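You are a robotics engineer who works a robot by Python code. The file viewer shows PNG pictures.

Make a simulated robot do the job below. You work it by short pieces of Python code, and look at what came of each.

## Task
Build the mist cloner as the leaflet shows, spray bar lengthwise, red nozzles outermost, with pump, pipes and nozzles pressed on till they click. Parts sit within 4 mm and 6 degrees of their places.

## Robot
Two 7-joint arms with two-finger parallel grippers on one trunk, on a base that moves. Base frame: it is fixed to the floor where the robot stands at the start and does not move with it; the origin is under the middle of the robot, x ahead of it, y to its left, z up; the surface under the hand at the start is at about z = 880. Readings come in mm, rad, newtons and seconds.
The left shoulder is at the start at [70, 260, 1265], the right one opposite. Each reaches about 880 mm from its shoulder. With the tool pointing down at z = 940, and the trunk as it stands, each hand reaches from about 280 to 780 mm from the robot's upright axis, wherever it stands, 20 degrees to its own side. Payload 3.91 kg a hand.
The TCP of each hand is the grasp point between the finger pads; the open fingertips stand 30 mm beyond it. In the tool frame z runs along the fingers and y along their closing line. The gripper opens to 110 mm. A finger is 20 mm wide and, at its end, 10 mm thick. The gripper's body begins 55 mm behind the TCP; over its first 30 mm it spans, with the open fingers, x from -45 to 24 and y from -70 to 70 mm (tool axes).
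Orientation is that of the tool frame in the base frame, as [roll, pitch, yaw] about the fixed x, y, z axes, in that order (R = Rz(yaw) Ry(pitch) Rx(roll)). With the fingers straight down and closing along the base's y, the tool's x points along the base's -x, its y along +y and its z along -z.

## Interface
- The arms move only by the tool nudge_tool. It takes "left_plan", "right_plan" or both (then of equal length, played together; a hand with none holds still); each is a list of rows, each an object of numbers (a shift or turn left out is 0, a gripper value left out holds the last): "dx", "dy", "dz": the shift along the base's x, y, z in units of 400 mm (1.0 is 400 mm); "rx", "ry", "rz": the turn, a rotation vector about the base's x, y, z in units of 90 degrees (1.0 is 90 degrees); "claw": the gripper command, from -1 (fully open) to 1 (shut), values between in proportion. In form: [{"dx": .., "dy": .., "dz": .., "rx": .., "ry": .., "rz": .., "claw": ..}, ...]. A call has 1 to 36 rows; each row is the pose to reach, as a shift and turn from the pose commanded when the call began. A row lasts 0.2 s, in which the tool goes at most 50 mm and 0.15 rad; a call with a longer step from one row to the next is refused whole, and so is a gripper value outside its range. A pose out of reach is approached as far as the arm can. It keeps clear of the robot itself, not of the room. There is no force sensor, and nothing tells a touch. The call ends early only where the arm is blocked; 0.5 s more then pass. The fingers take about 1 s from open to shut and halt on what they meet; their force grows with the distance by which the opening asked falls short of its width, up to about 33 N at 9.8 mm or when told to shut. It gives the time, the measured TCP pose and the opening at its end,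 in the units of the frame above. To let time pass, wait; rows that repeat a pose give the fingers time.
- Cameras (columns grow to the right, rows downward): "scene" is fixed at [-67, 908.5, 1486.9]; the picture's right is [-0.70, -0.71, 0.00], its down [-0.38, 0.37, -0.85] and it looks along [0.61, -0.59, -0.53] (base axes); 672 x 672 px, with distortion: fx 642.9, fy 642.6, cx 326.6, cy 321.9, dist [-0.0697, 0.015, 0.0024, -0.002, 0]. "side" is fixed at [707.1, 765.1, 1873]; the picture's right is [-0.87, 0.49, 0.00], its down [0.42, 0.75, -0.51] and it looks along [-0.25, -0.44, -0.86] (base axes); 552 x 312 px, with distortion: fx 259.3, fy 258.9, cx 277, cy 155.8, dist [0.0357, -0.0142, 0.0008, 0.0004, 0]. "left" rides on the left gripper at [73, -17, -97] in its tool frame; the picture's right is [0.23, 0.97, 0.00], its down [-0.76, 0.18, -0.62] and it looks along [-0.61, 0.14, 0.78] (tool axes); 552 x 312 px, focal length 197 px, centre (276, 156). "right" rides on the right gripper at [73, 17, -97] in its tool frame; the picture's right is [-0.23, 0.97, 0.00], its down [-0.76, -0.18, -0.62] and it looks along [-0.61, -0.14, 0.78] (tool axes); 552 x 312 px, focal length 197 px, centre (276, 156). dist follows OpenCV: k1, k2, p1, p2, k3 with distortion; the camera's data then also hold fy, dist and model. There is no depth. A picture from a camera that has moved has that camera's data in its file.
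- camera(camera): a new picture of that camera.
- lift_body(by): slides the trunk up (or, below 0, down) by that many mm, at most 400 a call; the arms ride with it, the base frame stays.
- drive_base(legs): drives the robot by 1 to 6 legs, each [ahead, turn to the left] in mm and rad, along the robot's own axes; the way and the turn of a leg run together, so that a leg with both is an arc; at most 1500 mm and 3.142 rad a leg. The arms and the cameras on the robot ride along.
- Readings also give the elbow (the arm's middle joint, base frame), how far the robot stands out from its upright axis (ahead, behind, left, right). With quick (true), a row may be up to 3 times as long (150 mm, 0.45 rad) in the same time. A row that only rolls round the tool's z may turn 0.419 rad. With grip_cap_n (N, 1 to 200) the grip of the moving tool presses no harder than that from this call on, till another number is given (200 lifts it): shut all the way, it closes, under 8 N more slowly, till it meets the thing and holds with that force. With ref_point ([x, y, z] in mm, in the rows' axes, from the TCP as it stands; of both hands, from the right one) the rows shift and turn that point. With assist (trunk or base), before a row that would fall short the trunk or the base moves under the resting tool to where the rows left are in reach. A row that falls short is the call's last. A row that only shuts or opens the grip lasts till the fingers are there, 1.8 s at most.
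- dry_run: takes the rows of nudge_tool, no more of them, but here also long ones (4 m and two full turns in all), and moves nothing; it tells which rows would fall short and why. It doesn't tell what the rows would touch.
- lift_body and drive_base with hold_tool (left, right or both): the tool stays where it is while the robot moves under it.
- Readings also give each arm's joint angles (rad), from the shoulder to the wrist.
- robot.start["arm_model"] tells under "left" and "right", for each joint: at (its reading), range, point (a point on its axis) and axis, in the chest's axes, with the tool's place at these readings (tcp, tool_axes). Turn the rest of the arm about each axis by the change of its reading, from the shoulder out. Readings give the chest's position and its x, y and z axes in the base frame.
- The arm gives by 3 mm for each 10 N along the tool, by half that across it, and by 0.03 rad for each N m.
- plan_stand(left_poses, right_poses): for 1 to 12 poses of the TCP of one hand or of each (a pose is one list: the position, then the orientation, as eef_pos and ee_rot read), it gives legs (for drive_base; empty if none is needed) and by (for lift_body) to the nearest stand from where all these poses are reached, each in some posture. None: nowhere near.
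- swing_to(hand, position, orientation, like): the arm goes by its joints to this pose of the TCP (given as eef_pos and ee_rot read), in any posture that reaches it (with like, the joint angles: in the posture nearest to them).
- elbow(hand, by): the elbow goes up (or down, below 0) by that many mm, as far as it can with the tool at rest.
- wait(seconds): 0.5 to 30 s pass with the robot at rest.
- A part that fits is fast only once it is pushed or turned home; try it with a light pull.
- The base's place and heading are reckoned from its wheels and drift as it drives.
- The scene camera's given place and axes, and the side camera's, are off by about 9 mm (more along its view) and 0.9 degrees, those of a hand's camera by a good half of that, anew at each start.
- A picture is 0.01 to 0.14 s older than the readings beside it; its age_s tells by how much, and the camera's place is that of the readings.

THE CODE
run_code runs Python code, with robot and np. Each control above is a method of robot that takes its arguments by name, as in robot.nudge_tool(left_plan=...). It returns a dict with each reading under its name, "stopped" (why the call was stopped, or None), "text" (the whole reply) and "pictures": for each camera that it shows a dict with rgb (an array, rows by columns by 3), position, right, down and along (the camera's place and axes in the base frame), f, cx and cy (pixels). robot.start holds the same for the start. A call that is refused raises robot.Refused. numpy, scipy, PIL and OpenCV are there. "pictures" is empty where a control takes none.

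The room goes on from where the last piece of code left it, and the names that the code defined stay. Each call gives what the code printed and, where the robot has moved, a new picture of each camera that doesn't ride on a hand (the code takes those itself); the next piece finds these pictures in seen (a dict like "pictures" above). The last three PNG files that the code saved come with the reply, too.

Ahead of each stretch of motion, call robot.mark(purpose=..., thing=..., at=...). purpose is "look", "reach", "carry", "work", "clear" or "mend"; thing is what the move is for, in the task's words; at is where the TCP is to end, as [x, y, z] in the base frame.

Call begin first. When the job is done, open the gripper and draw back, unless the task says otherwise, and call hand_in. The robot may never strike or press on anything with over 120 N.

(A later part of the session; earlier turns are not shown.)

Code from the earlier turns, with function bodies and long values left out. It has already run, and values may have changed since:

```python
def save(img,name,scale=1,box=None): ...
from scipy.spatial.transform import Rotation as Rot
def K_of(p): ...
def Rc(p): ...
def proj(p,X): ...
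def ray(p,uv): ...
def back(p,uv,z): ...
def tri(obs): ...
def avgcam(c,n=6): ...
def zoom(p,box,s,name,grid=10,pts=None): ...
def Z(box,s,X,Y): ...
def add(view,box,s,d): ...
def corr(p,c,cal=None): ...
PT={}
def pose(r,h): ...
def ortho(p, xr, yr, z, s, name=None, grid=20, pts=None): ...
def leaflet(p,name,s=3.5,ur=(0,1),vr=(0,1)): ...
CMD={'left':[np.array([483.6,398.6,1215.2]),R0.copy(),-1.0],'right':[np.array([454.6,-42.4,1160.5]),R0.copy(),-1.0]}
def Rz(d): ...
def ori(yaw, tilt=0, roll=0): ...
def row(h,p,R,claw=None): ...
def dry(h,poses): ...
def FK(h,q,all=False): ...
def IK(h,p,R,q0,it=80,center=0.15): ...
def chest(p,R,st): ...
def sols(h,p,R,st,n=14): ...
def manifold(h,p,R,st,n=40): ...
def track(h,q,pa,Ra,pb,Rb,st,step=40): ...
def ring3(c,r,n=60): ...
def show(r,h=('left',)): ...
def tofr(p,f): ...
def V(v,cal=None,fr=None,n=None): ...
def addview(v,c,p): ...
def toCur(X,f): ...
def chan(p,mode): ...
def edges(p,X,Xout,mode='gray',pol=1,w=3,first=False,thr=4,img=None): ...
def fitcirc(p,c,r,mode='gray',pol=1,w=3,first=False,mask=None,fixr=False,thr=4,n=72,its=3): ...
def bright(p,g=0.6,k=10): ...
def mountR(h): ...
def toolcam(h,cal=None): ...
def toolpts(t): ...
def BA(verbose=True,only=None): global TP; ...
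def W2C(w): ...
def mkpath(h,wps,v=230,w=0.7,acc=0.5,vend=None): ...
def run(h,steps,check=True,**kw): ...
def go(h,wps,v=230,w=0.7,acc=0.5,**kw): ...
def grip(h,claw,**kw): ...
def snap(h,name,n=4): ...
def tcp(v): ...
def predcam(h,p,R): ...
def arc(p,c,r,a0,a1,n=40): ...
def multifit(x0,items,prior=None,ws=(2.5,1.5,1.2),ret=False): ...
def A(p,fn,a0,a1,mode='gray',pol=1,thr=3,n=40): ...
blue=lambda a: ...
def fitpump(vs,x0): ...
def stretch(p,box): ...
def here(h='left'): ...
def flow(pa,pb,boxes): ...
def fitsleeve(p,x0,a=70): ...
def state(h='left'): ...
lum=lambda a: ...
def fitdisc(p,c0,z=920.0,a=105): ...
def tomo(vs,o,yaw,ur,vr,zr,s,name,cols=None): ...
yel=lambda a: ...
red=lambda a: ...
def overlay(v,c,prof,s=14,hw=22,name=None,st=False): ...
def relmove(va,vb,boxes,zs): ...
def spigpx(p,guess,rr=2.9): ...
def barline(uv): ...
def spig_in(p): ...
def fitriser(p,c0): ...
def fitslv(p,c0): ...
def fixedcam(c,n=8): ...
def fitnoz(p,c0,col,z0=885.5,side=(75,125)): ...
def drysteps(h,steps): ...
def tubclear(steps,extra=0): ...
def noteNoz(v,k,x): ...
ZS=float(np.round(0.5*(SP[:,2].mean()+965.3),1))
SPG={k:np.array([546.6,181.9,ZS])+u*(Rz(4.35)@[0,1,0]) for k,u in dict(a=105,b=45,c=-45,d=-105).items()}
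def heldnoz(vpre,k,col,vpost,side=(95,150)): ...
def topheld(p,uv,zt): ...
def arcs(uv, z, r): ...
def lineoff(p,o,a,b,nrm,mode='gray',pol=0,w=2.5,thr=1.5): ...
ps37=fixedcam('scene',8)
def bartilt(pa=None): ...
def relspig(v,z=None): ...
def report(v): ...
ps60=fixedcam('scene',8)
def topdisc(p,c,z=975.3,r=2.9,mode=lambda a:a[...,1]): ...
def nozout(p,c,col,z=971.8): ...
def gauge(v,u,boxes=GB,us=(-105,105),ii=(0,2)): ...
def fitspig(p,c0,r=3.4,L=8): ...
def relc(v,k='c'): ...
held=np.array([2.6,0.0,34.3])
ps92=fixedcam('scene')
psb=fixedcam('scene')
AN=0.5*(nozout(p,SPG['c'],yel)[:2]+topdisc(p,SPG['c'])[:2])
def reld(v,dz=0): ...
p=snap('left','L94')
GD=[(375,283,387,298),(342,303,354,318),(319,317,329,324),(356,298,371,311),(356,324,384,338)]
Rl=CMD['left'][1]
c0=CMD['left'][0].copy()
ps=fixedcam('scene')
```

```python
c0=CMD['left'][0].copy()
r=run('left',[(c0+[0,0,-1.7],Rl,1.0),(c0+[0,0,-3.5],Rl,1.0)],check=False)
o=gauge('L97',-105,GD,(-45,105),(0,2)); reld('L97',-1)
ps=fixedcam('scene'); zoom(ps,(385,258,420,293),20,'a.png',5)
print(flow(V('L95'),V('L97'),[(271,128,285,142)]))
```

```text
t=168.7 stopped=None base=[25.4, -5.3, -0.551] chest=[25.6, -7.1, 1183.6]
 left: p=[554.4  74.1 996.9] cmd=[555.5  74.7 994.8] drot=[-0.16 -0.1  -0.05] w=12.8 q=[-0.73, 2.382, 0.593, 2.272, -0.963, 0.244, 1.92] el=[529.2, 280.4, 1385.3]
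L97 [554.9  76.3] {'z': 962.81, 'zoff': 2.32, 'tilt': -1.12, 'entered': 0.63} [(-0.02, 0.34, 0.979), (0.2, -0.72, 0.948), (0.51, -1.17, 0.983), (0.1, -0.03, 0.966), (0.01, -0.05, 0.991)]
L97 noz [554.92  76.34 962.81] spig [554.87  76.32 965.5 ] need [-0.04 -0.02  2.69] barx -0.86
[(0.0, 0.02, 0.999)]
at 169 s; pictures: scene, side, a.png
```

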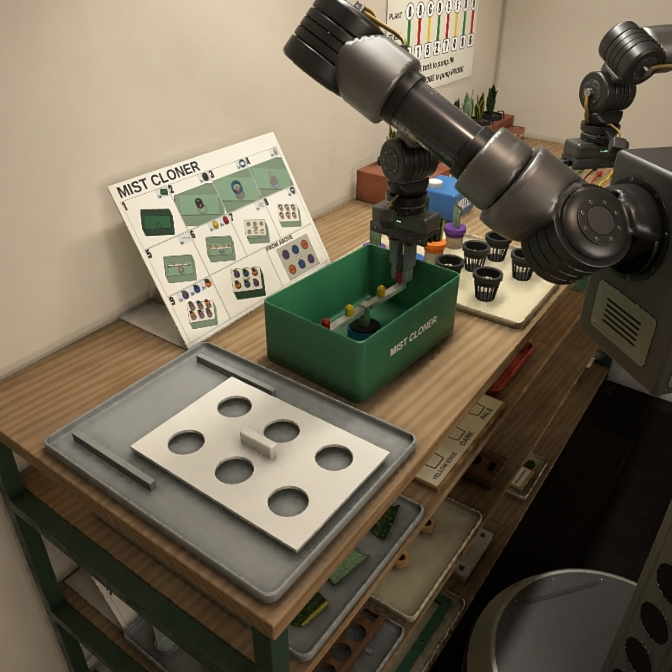

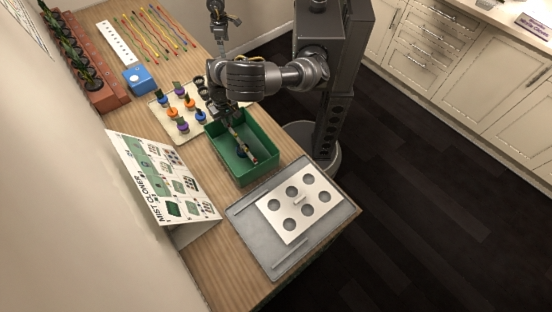

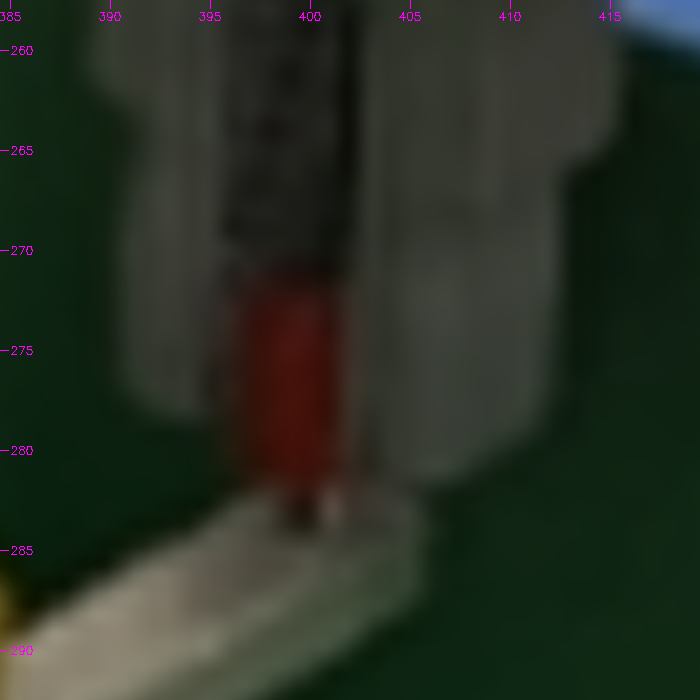

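```python
c0=CMD['left'][0].copy()
r=run('left',[(c0+[0,0,-1.2],Rl,1.0),(c0+[0,0,-2.5],Rl,1.0)],check=False)
o=gauge('L98',-105,GD,(-45,105),(0,2)); reld('L98',-1.5)
ps=fixedcam('scene'); zoom(ps,(385,258,420,293),20,'a.png',5)
print(flow(V('L95'),V('L98'),[(271,128,285,142)]))
```

```text
t=169.6 stopped=None base=[25.4, -5.3, -0.551] chest=[23.9, -7.8, 1184.9]
 left: p=[554.7  73.2 994.2] cmd=[555.5  74.7 992.3] drot=[-0.12  0.01 -0.05] w=12.8 q=[-0.735, 2.382, 0.592, 2.272, -0.96, 0.239, 1.92] el=[530.2, 279.4, 1378.7]
L98 [554.7  75.7] {'z': 960.16, 'zoff': 2.16, 'tilt': -1.47, 'entered': 2.65} [(0.18, 0.48, 0.986), (0.23, -0.92, 0.955), (0.33, -1.49, 0.965), (0.07, -0.1, 0.964), (0.07, -0.08, 0.991)]
L98 noz [554.74  75.66 960.16] spig [554.85  76.12 965.5 ] need [0.11 0.46 5.34] barx -0.89
[(0.01, 0.01, 0.998)]
at 170 s; pictures: scene, side, a.png
```

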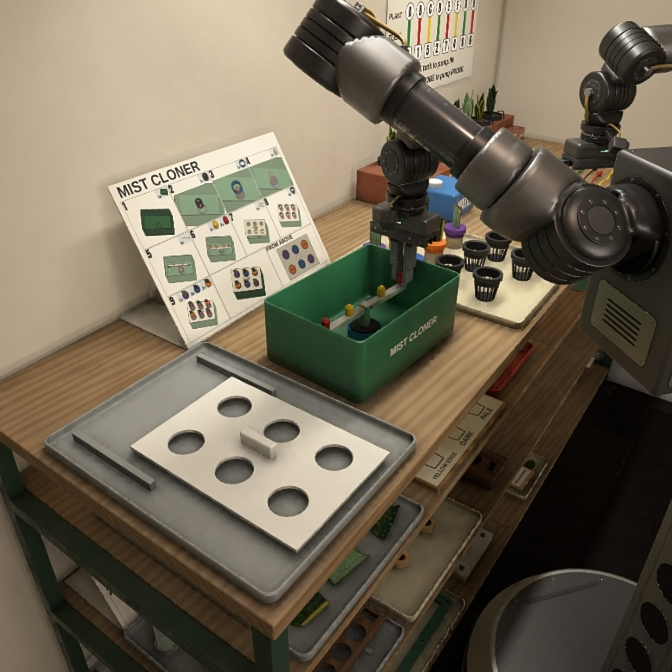

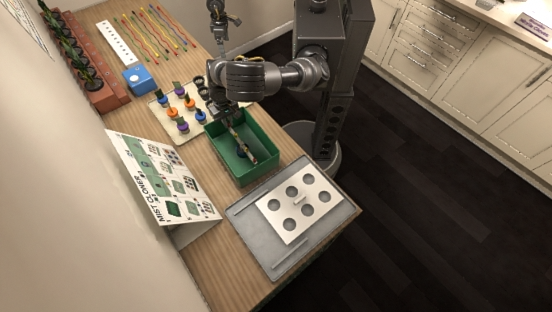

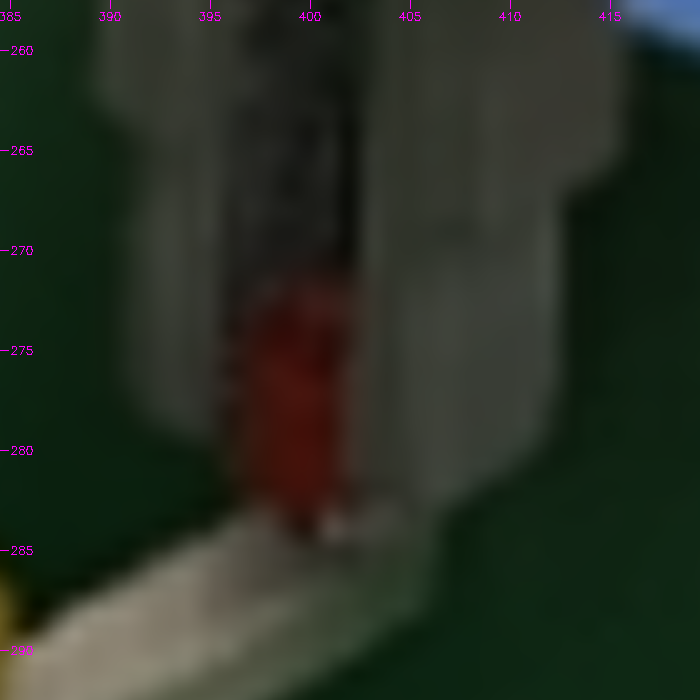

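```python
c0=CMD['left'][0].copy()
r=run('left',[(c0+[0,0.2,-1.2],Rl,1.0),(c0+[0,0.3,-2.3],Rl,1.0)],check=False)
o=gauge('L99',-105,GD,(-45,105),(0,2)); reld('L99',-1.5)
ps=fixedcam('scene'); zoom(ps,(385,258,420,293),20,'a.png',5)
print(flow(V('L95'),V('L99'),[(271,128,285,142)]))
```

```text
t=170.5 stopped=None base=[25.4, -5.3, -0.551] chest=[23.8, -7.7, 1184.9]
 left: p=[554.7  73.1 991.3] cmd=[555.5  75.  990. ] drot=[-0.12  0.01 -0.05] w=12.8 q=[-0.738, 2.382, 0.592, 2.272, -0.958, 0.232, 1.922] el=[529.9, 278.9, 1381.1]
L99 [554.9  75.7] {'z': 958.27, 'zoff': 2.57, 'tilt': -1.98, 'entered': 3.6} [(0.4, 0.71, 0.982), (0.17, -1.25, 0.937), (0.12, -1.95, 0.924), (0.19, -0.19, 0.962), (0.03, -0.04, 0.989)]
L99 noz [554.94  75.71 958.27] spig [555.21  76.08 965.5 ] need [0.27 0.36 7.23] barx -0.59
[(0.04, 0.01, 0.999)]
at 170 s; pictures: scene, side, a.png
```

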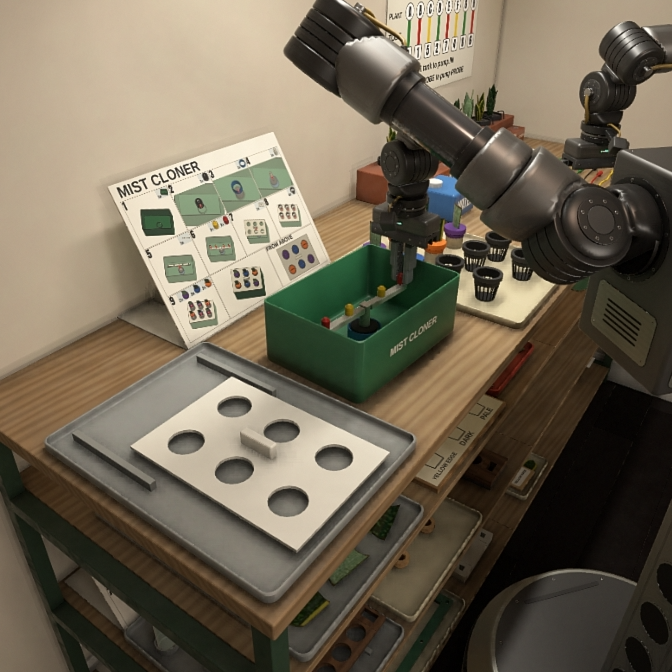

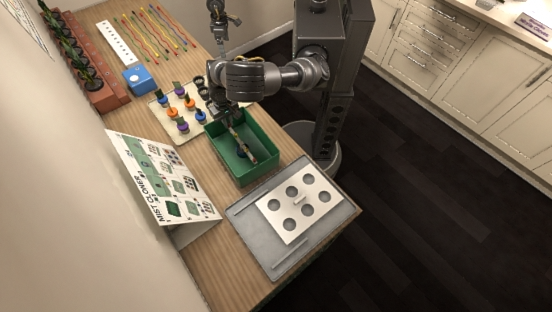

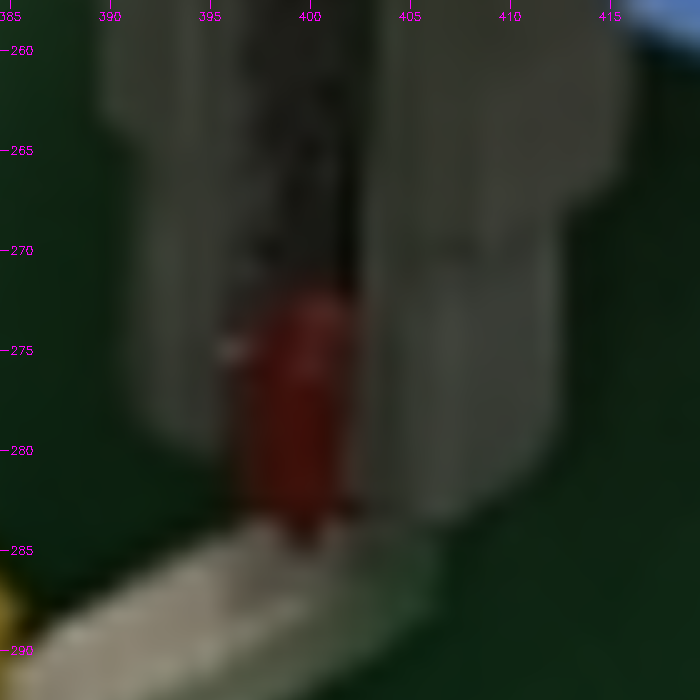

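```python
c0=CMD['left'][0].copy()
r=run('left',[(c0+[0,0.2,-0.9],Rl,1.0),(c0+[0,0.3,-1.7],Rl,1.0)],check=False)
o=gauge('L100',-105,GD,(-45,105),(0,2)); reld('L100',-1.5)
ps=fixedcam('scene'); zoom(ps,(385,258,420,293),20,'a.png',5)
print(flow(V('L95'),V('L100'),[(271,128,285,142)]))
```

```text
t=171.2 stopped=None base=[25.4, -5.3, -0.551] chest=[24.1, -7.8, 1184.8]
 left: p=[556.   73.2 990.3] cmd=[555.5  75.3 988.3] drot=[-0.23  0.01 -0.05] w=12.8 q=[-0.745, 2.381, 0.588, 2.271, -0.955, 0.227, 1.916] el=[531.7, 280.7, 1379.9]
L100 [555.8  75.8] {'z': 956.42, 'zoff': 2.43, 'tilt': -1.42, 'entered': 6.47} [(0.04, 0.44, 0.987), (0.19, -0.91, 0.942), (0.63, -1.47, 0.955), (0.3, -0.16, 0.966), (0.0, -0.04, 0.989)]
L100 noz [555.84  75.76 956.42] spig [555.26  76.08 965.5 ] need [-0.58  0.32  9.08] barx 0.0
[(0.02, 0.01, 0.999)]
at 171 s; pictures: scene, side, a.png
```

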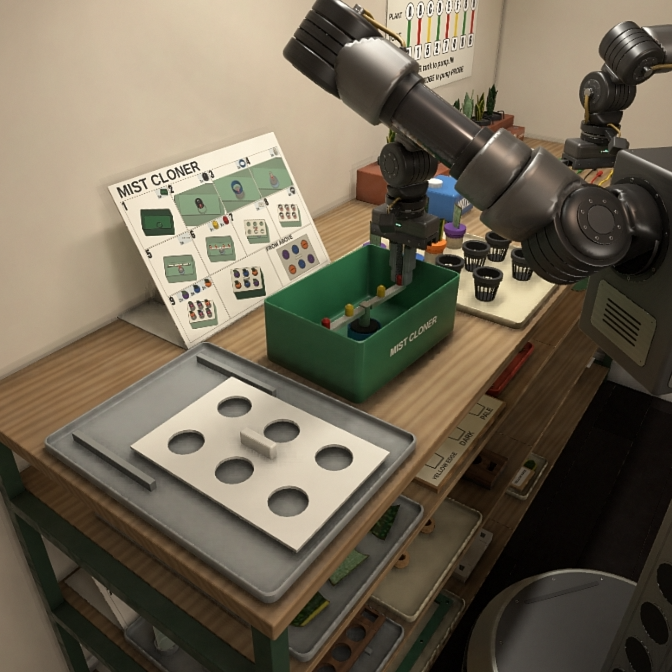

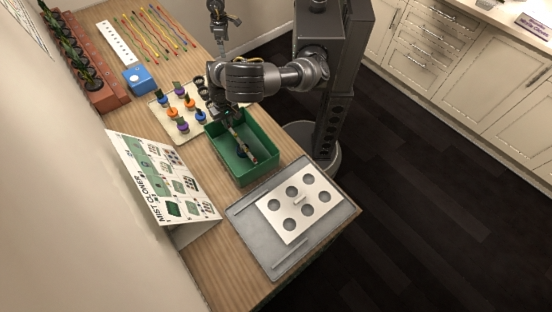

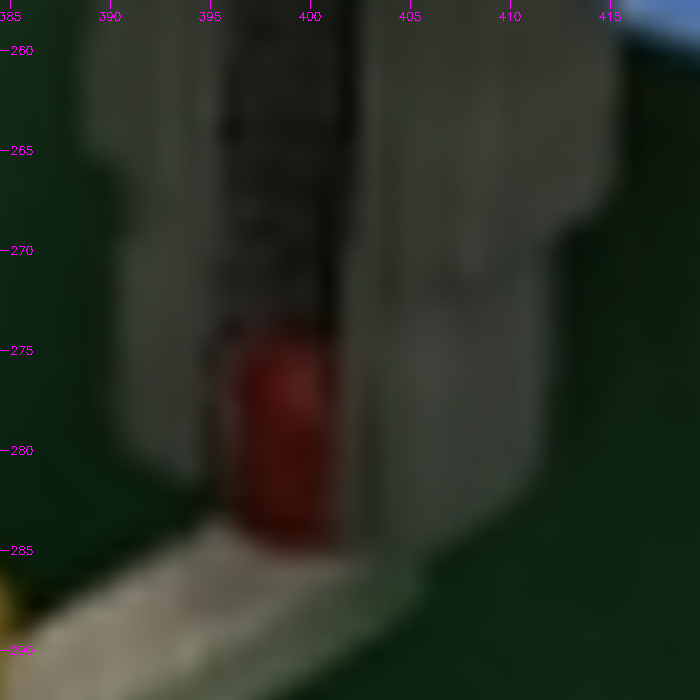

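```python
c0=CMD['left'][0].copy()
r=run('left',[(np.array([555.4,75.0,992]),Rl,1.0),(np.array([555.4,75.0,996.6]),Rl,1.0)],check=False)
o=gauge('L101',-105,GD,(-45,105),(0,2)); reld('L101',0.5)
ps=fixedcam('scene'); zoom(ps,(385,258,420,293),20,'a.png',5)
print(flow(V('L95'),V('L101'),[(271,128,285,142)]))
```

```text
t=171.9 stopped=None base=[25.4, -5.3, -0.551] chest=[24.9, -7.4, 1184.4]
 left: p=[554.   74.6 993.7] cmd=[555.4  75.  996.6] drot=[-0.12  0.08 -0.05] w=12.8 q=[-0.73, 2.381, 0.59, 2.278, -0.96, 0.237, 1.922] el=[527.6, 279.8, 1381.1]
L101 [554.3  76.6] {'z': 959.83, 'zoff': -2.47, 'tilt': 0.36, 'entered': 6.33} [(-0.42, -0.07, 0.966), (-0.29, 0.21, 0.965), (-0.32, 0.41, 0.967), (-0.16, 0.04, 0.984), (0.06, -0.09, 0.993)]
L101 noz [554.27  76.57 959.83] spig [554.29  76.91 965.5 ] need [0.02 0.34 5.67] barx 0.07
[(0.02, 0.01, 0.999)]
at 172 s; pictures: scene, side, a.png
```

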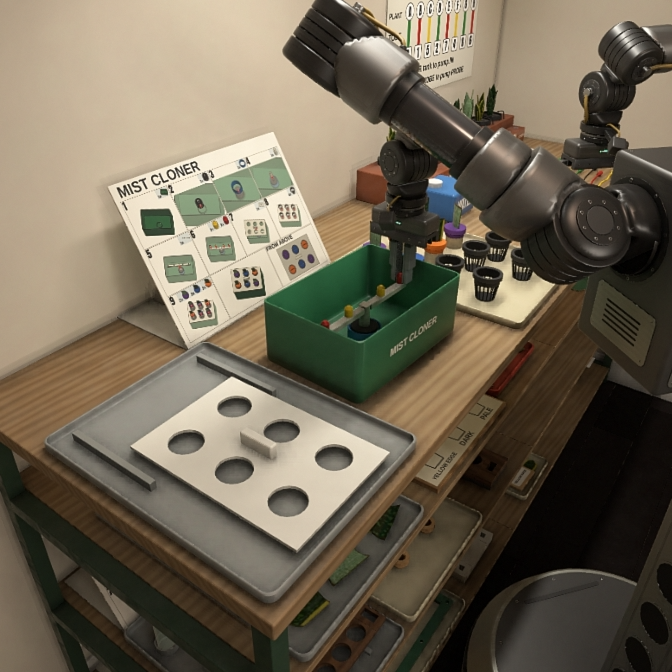

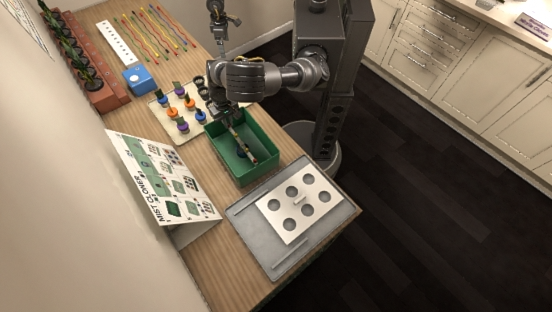

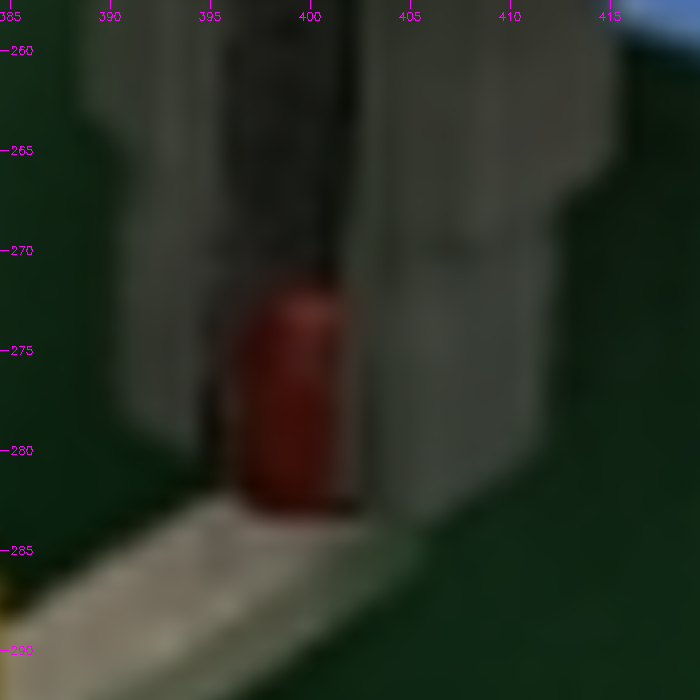

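```python
r=run('left',[(np.array([555.4,75.0,998.6]),Rl,1.0)],check=False)
o=gauge('L102',-105,GD,(-45,105),(0,2)); reld('L102',0.5)
print(flow(V('L101'),V('L102'),[(271,128,285,142),(285,20,320,55)]))
```

```text
t=172.4 stopped=None base=[25.4, -5.3, -0.551] chest=[25.0, -6.9, 1184.5]
 left: p=[555.9  74.1 993.7] cmd=[555.4  75.  998.6] drot=[-0.02  0.21 -0.11] w=12.8 q=[-0.728, 2.382, 0.59, 2.274, -0.962, 0.244, 1.922] el=[529.4, 280.1, 1379.1]
L102 [555.3  77.3] {'z': 960.3, 'zoff': -4.0, 'tilt': 0.6, 'entered': 6.3} [(-0.57, -0.28, 0.968), (-0.43, 0.46, 0.961), (-0.23, 0.52, 0.823), (-0.39, 0.1, 0.973), (0.03, -0.04, 0.994)]
L102 noz [555.32  77.29 960.3 ] spig [555.14  77.8  965.5 ] need [-0.18  0.51  5.2 ] barx -0.29
[(-0.01, -0.01, 0.999), (-0.13, 0.09, 0.975)]
at 172 s; pictures: scene, side
```

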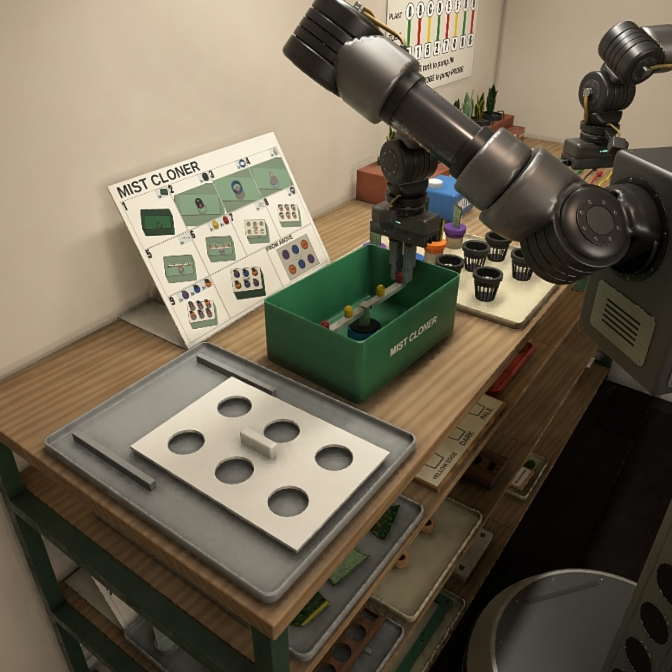

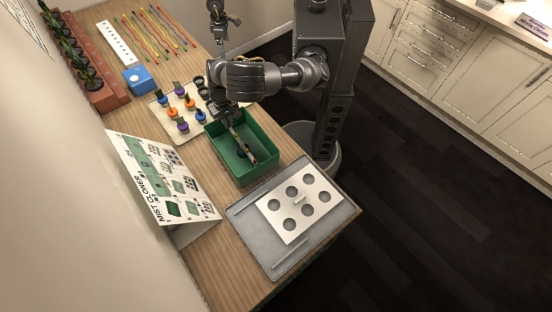

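```python
H={k:PT[k] for k in PT if k.startswith('h_')}; print({k:v.round(1) for k,v in H.items()})
LC=np.mean(list(H.values()),0); print(LC)
print([k for k in PT])
tgt=np.array([LC[0],LC[1],934.])
for yw in (7.56,):
    poses=[(np.array([555.4,75,1056.]),Rl),(np.array([540,330,1056.]),ori(-40)),(tgt+[0,0,70],ori(yw)),(tgt,ori(yw)),(tgt+[0,0,130],ori(yw)),(np.array([520,340,1064.]),ori(-40)),(np.array([547.2,182,1064.]),ori(-85.7)),(np.array([547.2,182,1030.]),ori(-85.7))]
    print(dry('left',poses))
ortho(ps,(290,640),(370,630),900.3,3,'a.png',20)
```

```text
{'h_0m': array([464.3, 451.2, 900.6]), 'h_0p': array([451.7, 546.4, 900.3]), 'h_mm': array([374.5, 439.8, 901.2]), 'h_mp': array([362.2, 534.6, 900.7]), 'h_pm': array([553.4, 463. , 900.6]), 'h_pp': array([540.8, 558.2, 900.4])}
[457.81870657 498.87826359 900.62718256]
['B1', 'B2', 'O1', 'O2', 'P1', 'P2', 'c1', 'c2', 'c3', 'c4', 'c5', 'c6', 'fl_pm', 'h_0m', 'h_0p', 'h_mm', 'h_mp', 'h_pm', 'h_pp', 'lid_mm', 'lid_mp', 'lid_pm', 'lid_pp', 'pumpS', 'rA', 'rB', 'ring', 'riser', 's1', 's2', 's3', 's4', 'seat', 't_mm', 't_mp', 't_pm', 't_pp', 'yA', 'yB', 'pS', 'rT', 'rBot', 'rA_b', 'rB_b', 'yA_b', 'yB_b']
every row is in reach
at 172 s; pictures: scene, side, a.png
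```

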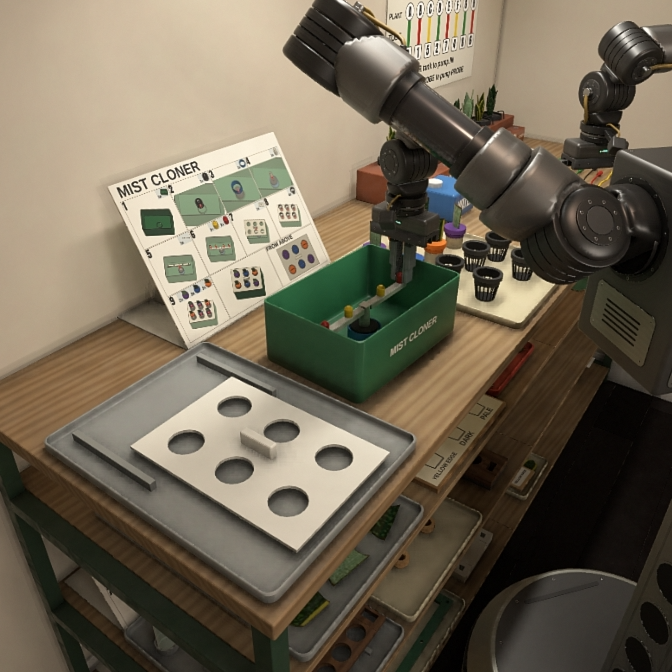

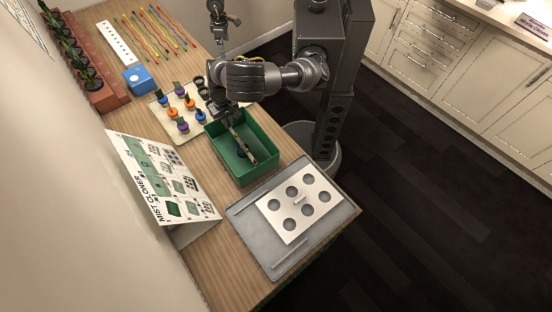

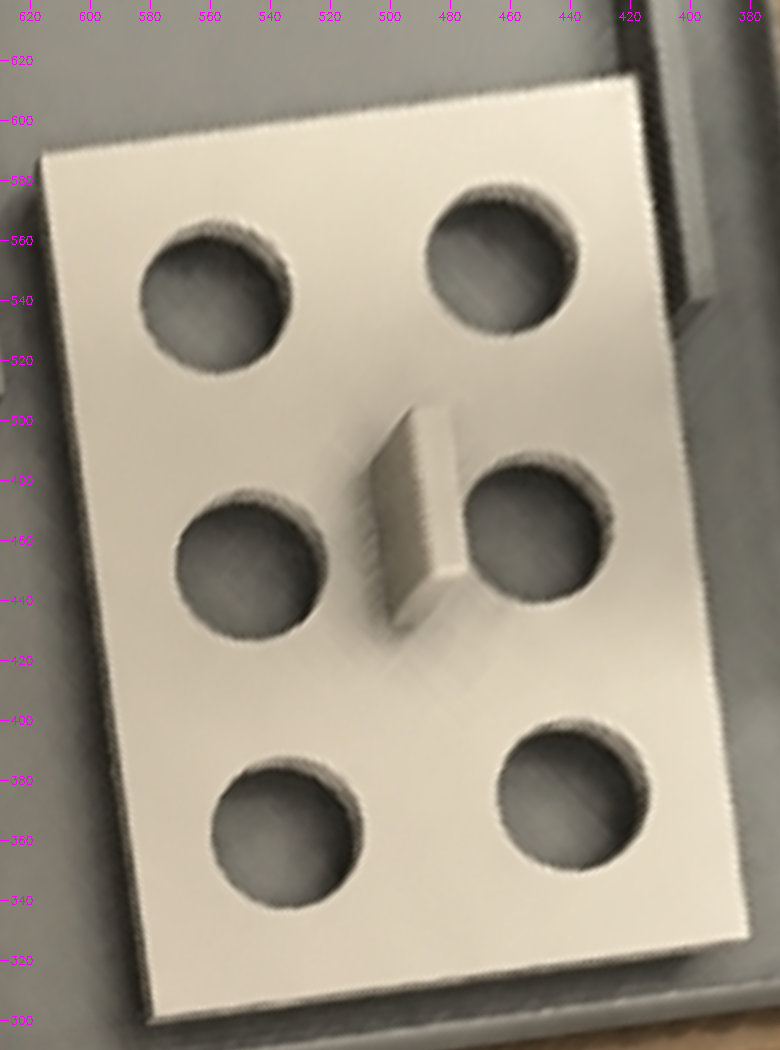

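```python
robot.mark(purpose='clear',thing='red nozzle',at=[555.4,75,1052])
r=run('left',[(np.array([555.4,74.8,993.8]),Rl,1.0),(np.array([555.4,74.8,993.8]),Rl,W2C(26))],check=False)
RL=ori(7.56)
robot.mark(purpose='reach',thing='lid',at=[457.8,498.9,934])
st_=mkpath('left',[(np.array([555.4,75,1056.]),None,None,30,170),(np.array([540,340,1058.]),ori(-38),W2C(36),100),(tgt+[0,0,90],RL,None,30),(tgt+[0,0,45],None,None,0,150)],v=260)
print(len(st_),tubclear(st_))
r=run('left',st_)
p=snap('left','L103'); T,R=tcp('L103'); print(T)
save(p['rgb'],'a.png',2)
ps=fixedcam('scene'); zoom(ps,(305,255,420,345),8,'c.png'); print(flow(ps92,ps,GD), flow(psb,ps,GD))
```

```text
t=173.1 stopped=None base=[25.4, -5.3, -0.551] chest=[24.5, -7.1, 1184.6]
 left: p=[554.9  73.3 991.4] cmd=[555.4  74.8 993.8] drot=[ 0.11  0.1  -0.11] w=25.8 q=[-0.737, 2.386, 0.59, 2.272, -0.956, 0.237, 1.922] el=[530.3, 277.8, 1380.1]
17 23.0
t=177.0 stopped=None base=[25.4, -5.2, -0.551] chest=[24.9, -6.2, 1184.5]
 left: p=[458.2 498.1 976.8] cmd=[457.8 498.9 979. ] drot=[ 0.11 -0.16 -0.08] w=35.8 q=[0.85, 2.283, -1.295, 2.084, -1.086, 0.239, 2.178] el=[239.0, 523.7, 1338.9]
[458.51342779 497.41174863 977.48087389]
[(0.04, 0.03, 0.999), (0.05, -0.04, 0.999), (-0.14, -0.05, 0.998), (-0.01, 0.01, 1.0), (0.08, 0.09, 0.989)] [(0.15, -0.3, 0.953), (-0.39, -0.04, 0.872), (-0.15, 0.55, 0.956), (0.57, 0.29, 0.944), (-1.81, 0.14, 0.639)]
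at 177 s; pictures: scene, side, a.png, c.png
```

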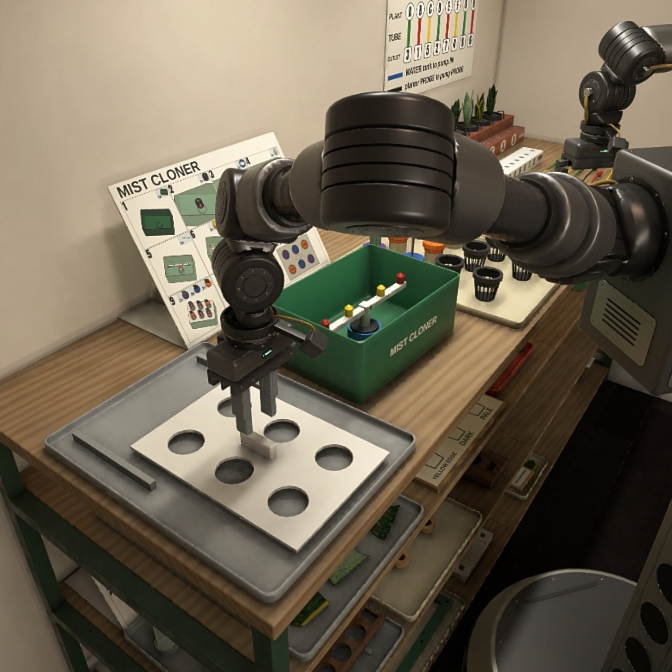

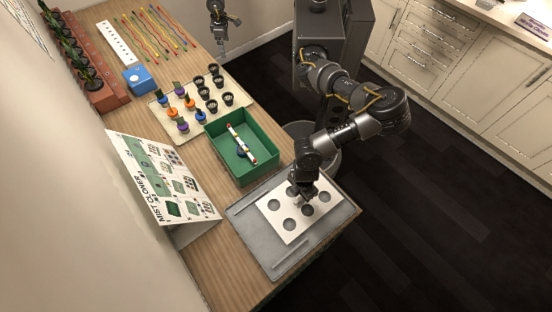

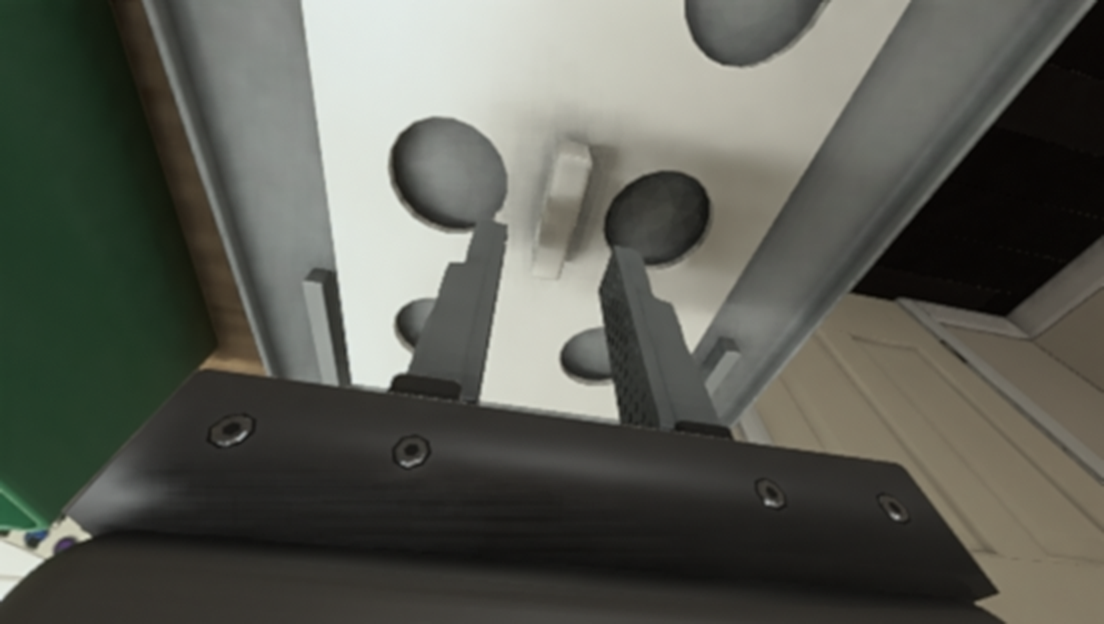

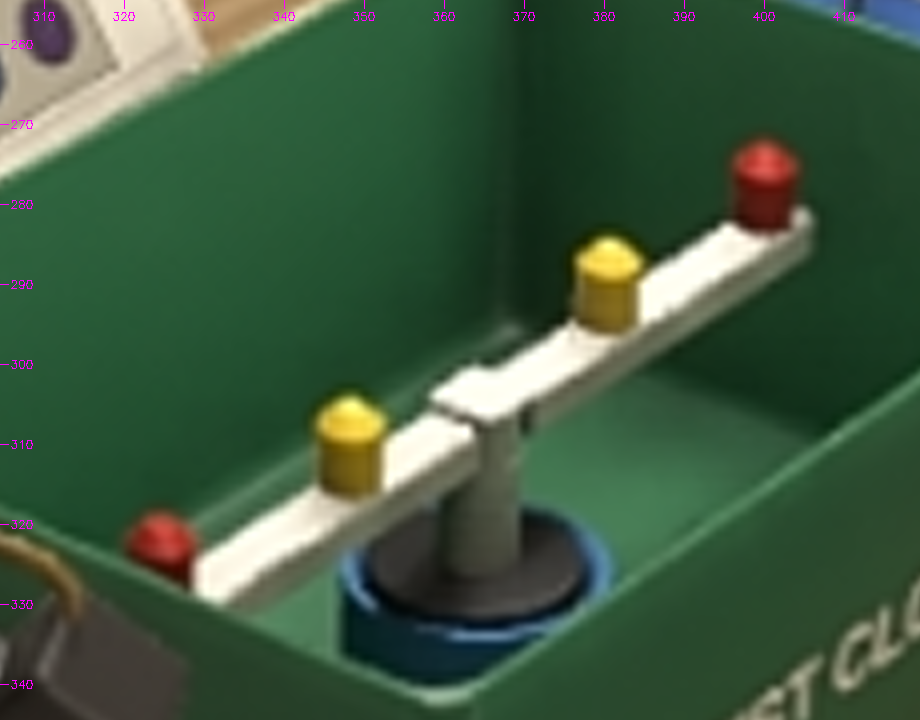

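```python
print(flow(ps60,ps,GD[2:]),flow(ps37,ps,GD[3:]))
def lidpts(x):
    # x: cx,cy,yaw,z
    Q=Rz(x[2]); return Q,np.array([x[0],x[1],x[3]])
HU=[(u,v) for u in(-90,0,90) for v in(-47.9,47.9)]
def lidfit(p,x0,holes_,lines=(),prior=(5,5,2,1.0),mask=None,R=None,thr=4,ws=(3,1.5,1.2),rr=25.):
    items=[]
    for (u,v,a0,a1) in holes_:
        items.append(A(p,(lambda x,u=u,v=v:(*(Rz(x[2])@[u,v,0]+[x[0],x[1],x[3]]),x[4])),a0,a1,'gray',1,thr,40))
    for (a,b,n,pol) in lines:
        items.append((p,(lambda x,dr,a=a,b=b,n=n:(np.linspace(a,b,25)+dr*np.array(n))@Rz(x[2]).T+[x[0],x[1],x[3]]),'gray',pol,thr))
    return multifit([*x0,rr],items,prior=[*prior,.5],ws=ws)
x0=[457.8,498.9,7.56,900.5]
xl,info=lidfit(p,x0,[(0,-47.9,-110,110),(0,47.9,-110,110),(-90,47.9,-180,180)],[((-50,-100.5,0),(60,-100.5,0),(0,-1,0),-1),((-80,100.5,0),(40,100.5,0),(0,1,0),-1)])
print(xl,info)
pts=np.vstack([proj(p,ring3(Rz(xl[2])@[u,v,0]+[xl[0],xl[1],xl[3]],xl[4],36)) for u,v in HU]+[proj(p,np.array([[u,v,21.5] for u in np.linspace(-27.5,27.5,8) for v in(-6,6)])@Rz(xl[2]).T+[xl[0],xl[1],xl[3]])])
zoom(p,(140,0,460,220),3.5,'a.png',20,pts)
print(R.T@(np.array([xl[0],xl[1],xl[3]])-T), np.degrees(Rot.from_matrix(R@ori(xl[2]).T).as_rotvec()))
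```

```text
[None, (0.04, -0.01, 0.999), (0.1, 0.01, 0.988)] [(0.04, -0.01, 1.0), (0.08, -0.11, 0.98)]
[457.62821881 498.58237171   7.39699464 899.60954308  24.91181671] [(38, -0.03), (38, 0.11), (15, -0.18), (24, 0.02), (25, 0.01)]
[ 0.9188938   1.17583927 77.87086202] [ 0.09169094 -0.13200502  0.10277596]
at 177 s; pictures: a.png
```

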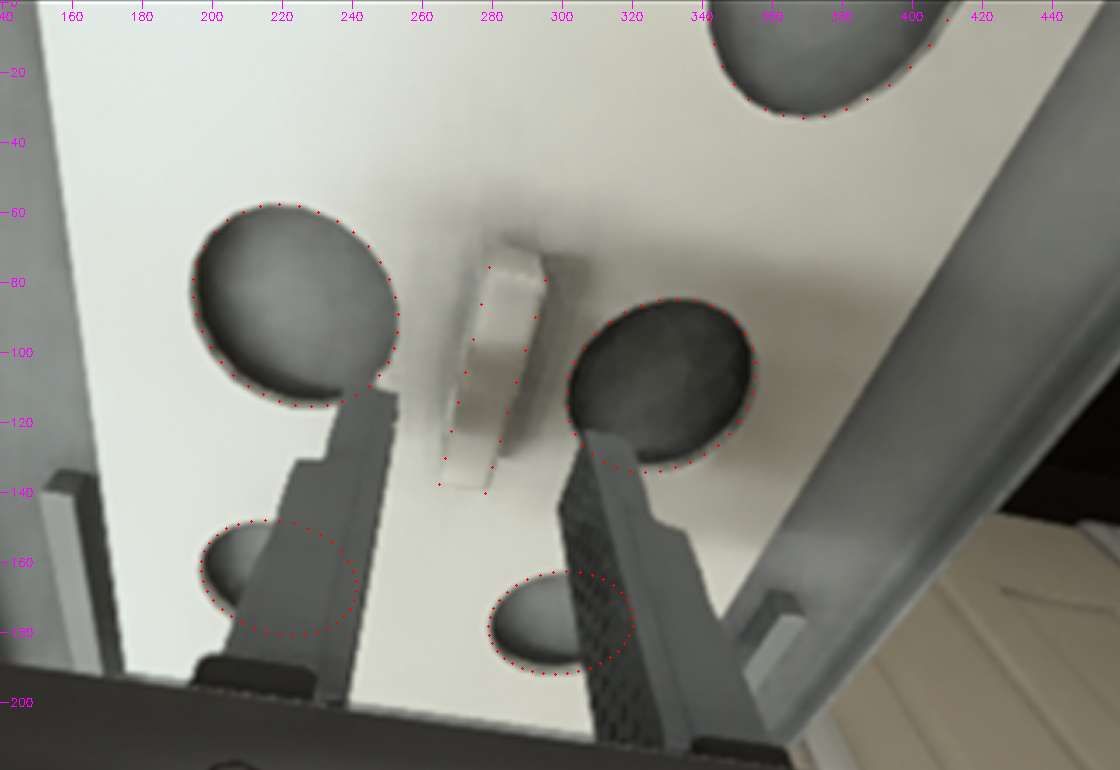

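```python
RL=ori(7.45)
tg=np.array([457.5,499.0,935.5])
st_=mkpath('left',[(tg,RL,W2C(26))],v=110)+[(tg,RL,1.0)]
r=run('left',st_)
p=snap('left','L104'); T,R=tcp('L104'); print(T)
xl,info=lidfit(p,xl[:4],[(0,-47.9,-110,110),(0,47.9,-110,110)],[((-30,-100.5,0),(60,-100.5,0),(0,-1,0),-1),((-60,100.5,0),(40,100.5,0),(0,1,0),-1)])
print(xl,info)
pts=np.vstack([proj(p,ring3(Rz(xl[2])@[u,v,0]+[xl[0],xl[1],xl[3]],xl[4],36)) for u,v in HU])
zoom(p,(0,0,552,312),2,'a.png',0,pts)
print(R.T@(np.array([xl[0],xl[1],xl[3]])-T), np.degrees(Rot.from_matrix(R@ori(xl[2]).T).as_rotvec()))
```

```text
t=179.0 stopped=None base=[25.4, -5.3, -0.551] chest=[25.1, -6.4, 1184.5]
 left: p=[458.6 497.7 933.5] cmd=[457.5 499.  935.5] drot=[ 0.1  -0.04  0.03] w=13.2 q=[0.888, 2.22, -1.428, 2.068, -1.014, 0.148, 2.173] el=[255.4, 534.9, 1319.5]
[458.69733887 497.99733737 934.2790244 ]
[457.5724353  497.92415143   7.30620601 899.63626954  24.80757229] [(38, -0.02), (30, 0.0), (25, 0.09), (25, 0.01)]
[ 1.15151626  0.02758002 34.6419468 ] [ 0.08197338 -0.03383965  0.18493465]
at 179 s; pictures: scene, side, a.png
```

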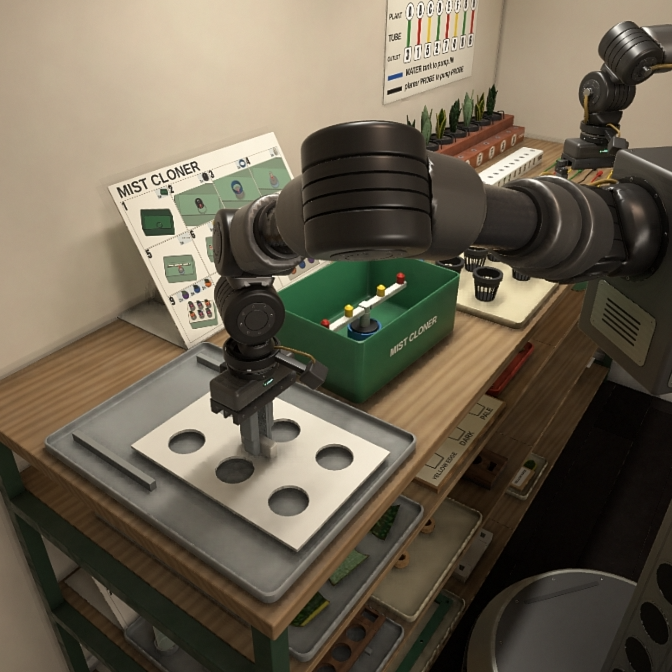

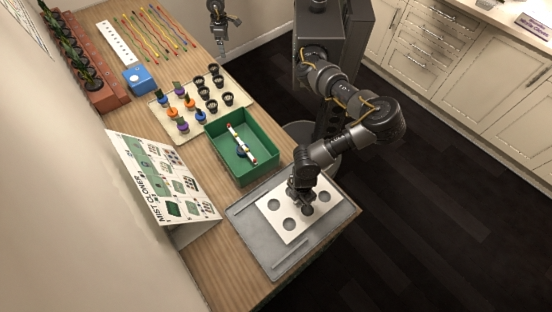

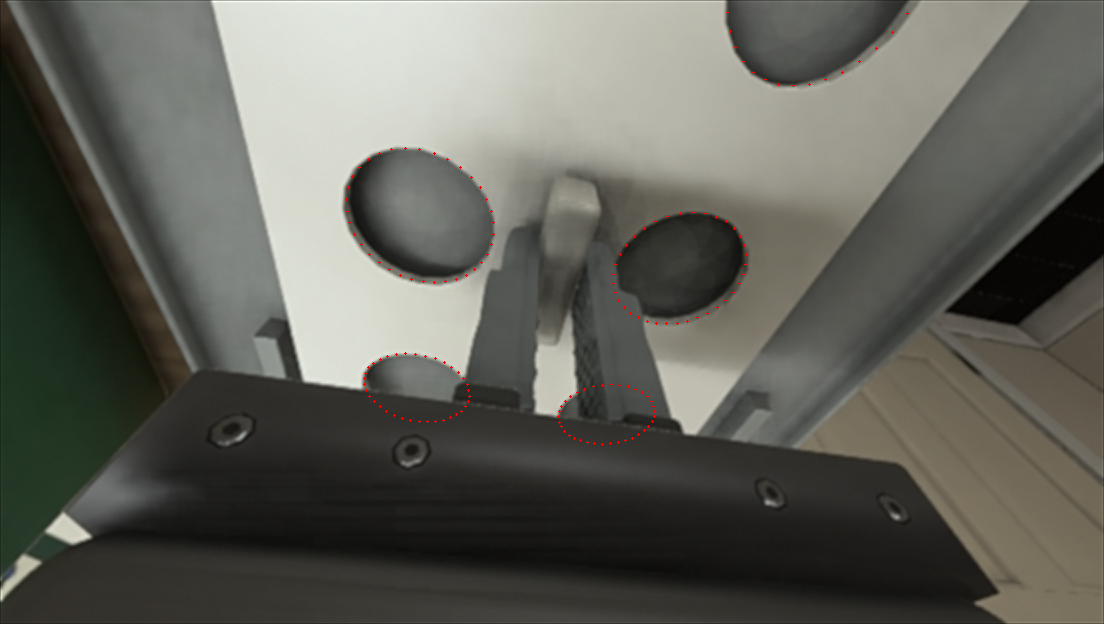

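```python
held=np.array([1.15,0.03,34.5]); Rt2=ori(-85.55)
ps104=fixedcam('scene')
tg=np.array([547.2,182.0,998.5+22])-Rt2@held
robot.mark(purpose='carry',thing='lid',at=(tg-[0,0,22]).round(1).tolist())
st_=mkpath('left',[(np.array([459,498,1075.]),RL,None,45,170),(np.array([520,345,1085.]),ori(-40),None,80),(np.array([tg[0],tg[1],1080.]),Rt2,None,20),(tg,Rt2,None,0,90)],v=200,w=0.6)
# clearance of the lid's underside from the tub
def lidclear(steps):
    m=1e9; Q=Rz(4.3); U=np.array([[u,v,14] for u in np.linspace(-145,145,15) for v in np.linspace(-100.5,100.5,11)])+held
    for p_,R_,c_ in steps:
        l=(U@R_.T+p_-[547.2,182,0])@Q; d=np.maximum(np.maximum(np.abs(l[:,0])-98.5,np.abs(l[:,1])-143.5),l[:,2]-994.5); m=min(m,d.min())
    return m
print(len(st_),lidclear(st_[:-3]))
r=run('left',st_)
p=snap('left','L105'); T,R=tcp('L105'); print(T,T+R@held)
save(p['rgb'],'a.png',2)
print(flow(V('L104'),p,[(170,70,250,145),(305,100,380,165),(360,0,460,50)]))
```

```text
21 35.10717974045747
t=183.7 stopped=None base=[25.4, -5.2, -0.551] chest=[25.3, -6.7, 1184.5]
 left: p=[ 546.1  180.7 1054. ] cmd=[ 547.3  180.9 1055. ] drot=[-0.23 -0.04  0.03] w=13.2 q=[-0.215, 2.306, 0.129, 2.346, -0.937, 0.394, 1.667] el=[437.5, 370.3, 1431.1]
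[ 546.87097544  180.87321653 1054.07444171] [ 546.8015528   181.91116872 1019.57094571]
[(0.59, -0.24, 0.883), (-0.38, 1.44, 0.892), (-0.07, -0.13, 0.908)]
at 184 s; pictures: scene, side, a.png
```

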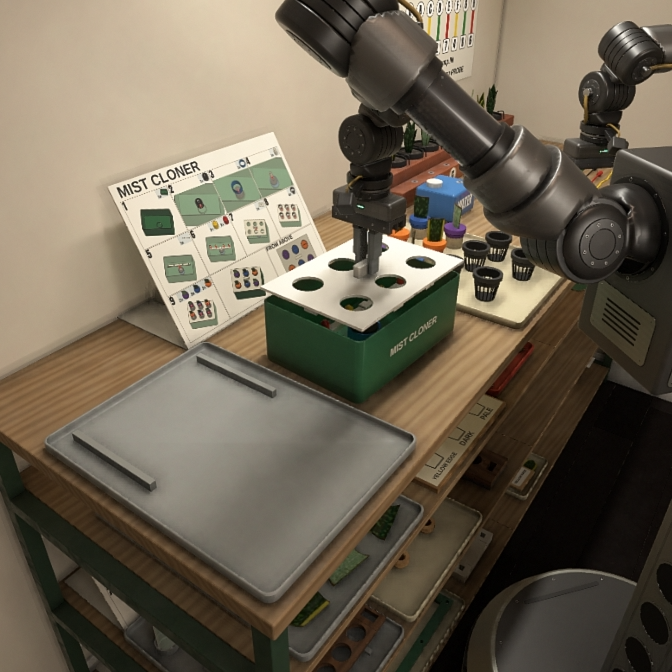

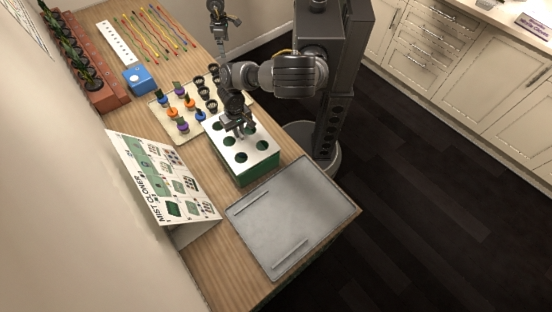

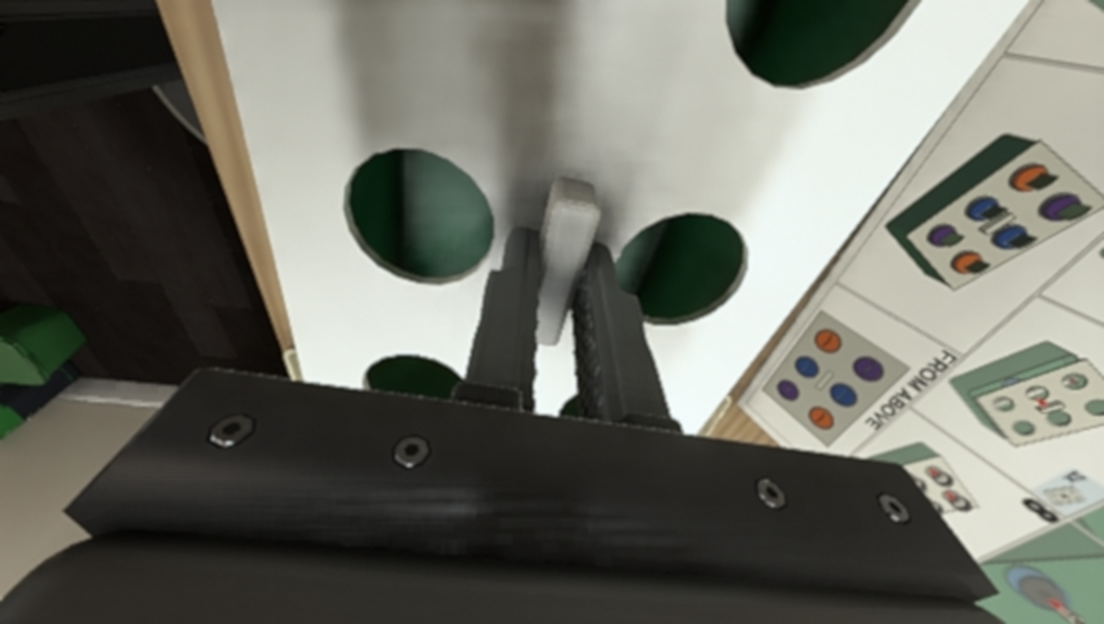

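```python
ps=fixedcam('scene',10)
LL=[((-130,-100.5,0),(130,-100.5,0),(0,-1,0),-1),((-130,100.5,0),(130,100.5,0),(0,1,0),-1),((-145,-90,0),(-145,90,0),(-1,0,0),-1),((145,-90,0),(145,90,0),(1,0,0),-1)]
xh,info=lidfit(p,[546.8,181.9,-85.7,1019.6],[(0,-47.9,-110,110),(0,47.9,-110,110),(-90,47.9,-180,180)],[((-30,-100.5,0),(60,-100.5,0),(0,-1,0),-1)]); print('hand',xh,info, R.T@(np.array([xh[0],xh[1],xh[3]])-T))
xs_,info=lidfit(ps,[546.8,181.9,-85.7,1019.6],[(-90,-47.9,-100,100),(-90,47.9,-100,100),(0,-47.9,-100,100),(90,-47.9,-100,100)],[],prior=(5,5,2,.01)); print('scene',xs_,info)
def rect(c,yaw,a,b,z,n=14):
    t=np.linspace(-1,1,n); U=np.vstack([np.c_[t*a,0*t+b],np.c_[t*a,0*t-b],np.c_[0*t+a,t*b],np.c_[0*t-a,t*b]]); return np.c_[U,np.zeros(len(U))]@Rz(yaw).T+[c[0],c[1],z]
zoom(ps,(255,225,475,365),5,'a.png',20,np.r_[proj(ps,rect(xs_,xs_[2],145,100.5,xs_[3])),proj(ps,rect([547.2,182],-85.7,143.5,98.5,994.5))])
zoom(ps104,(255,225,475,365),5,'b.png',20,np.r_[proj(ps,rect([547.2,182],-85.7,142,97,994.5))])
zoom(bright(ps),(330,300,400,360),14,'c.png',20)
```

```text
hand [ 546.90455671  181.64965843  -85.6385258  1019.76983168   25.05568195] [(39, 0.09), (28, -0.0), (16, -0.04), (25, 0.02)] [ 0.88054761  0.11195434 34.3019294 ]
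scene [ 547.56979354  181.16520162  -85.51928392 1019.600727     24.98754291] [(39, -0.01), (40, -0.0), (38, 0.01), (40, 0.12)]
at 184 s; pictures: a.png, b.png, c.png
```

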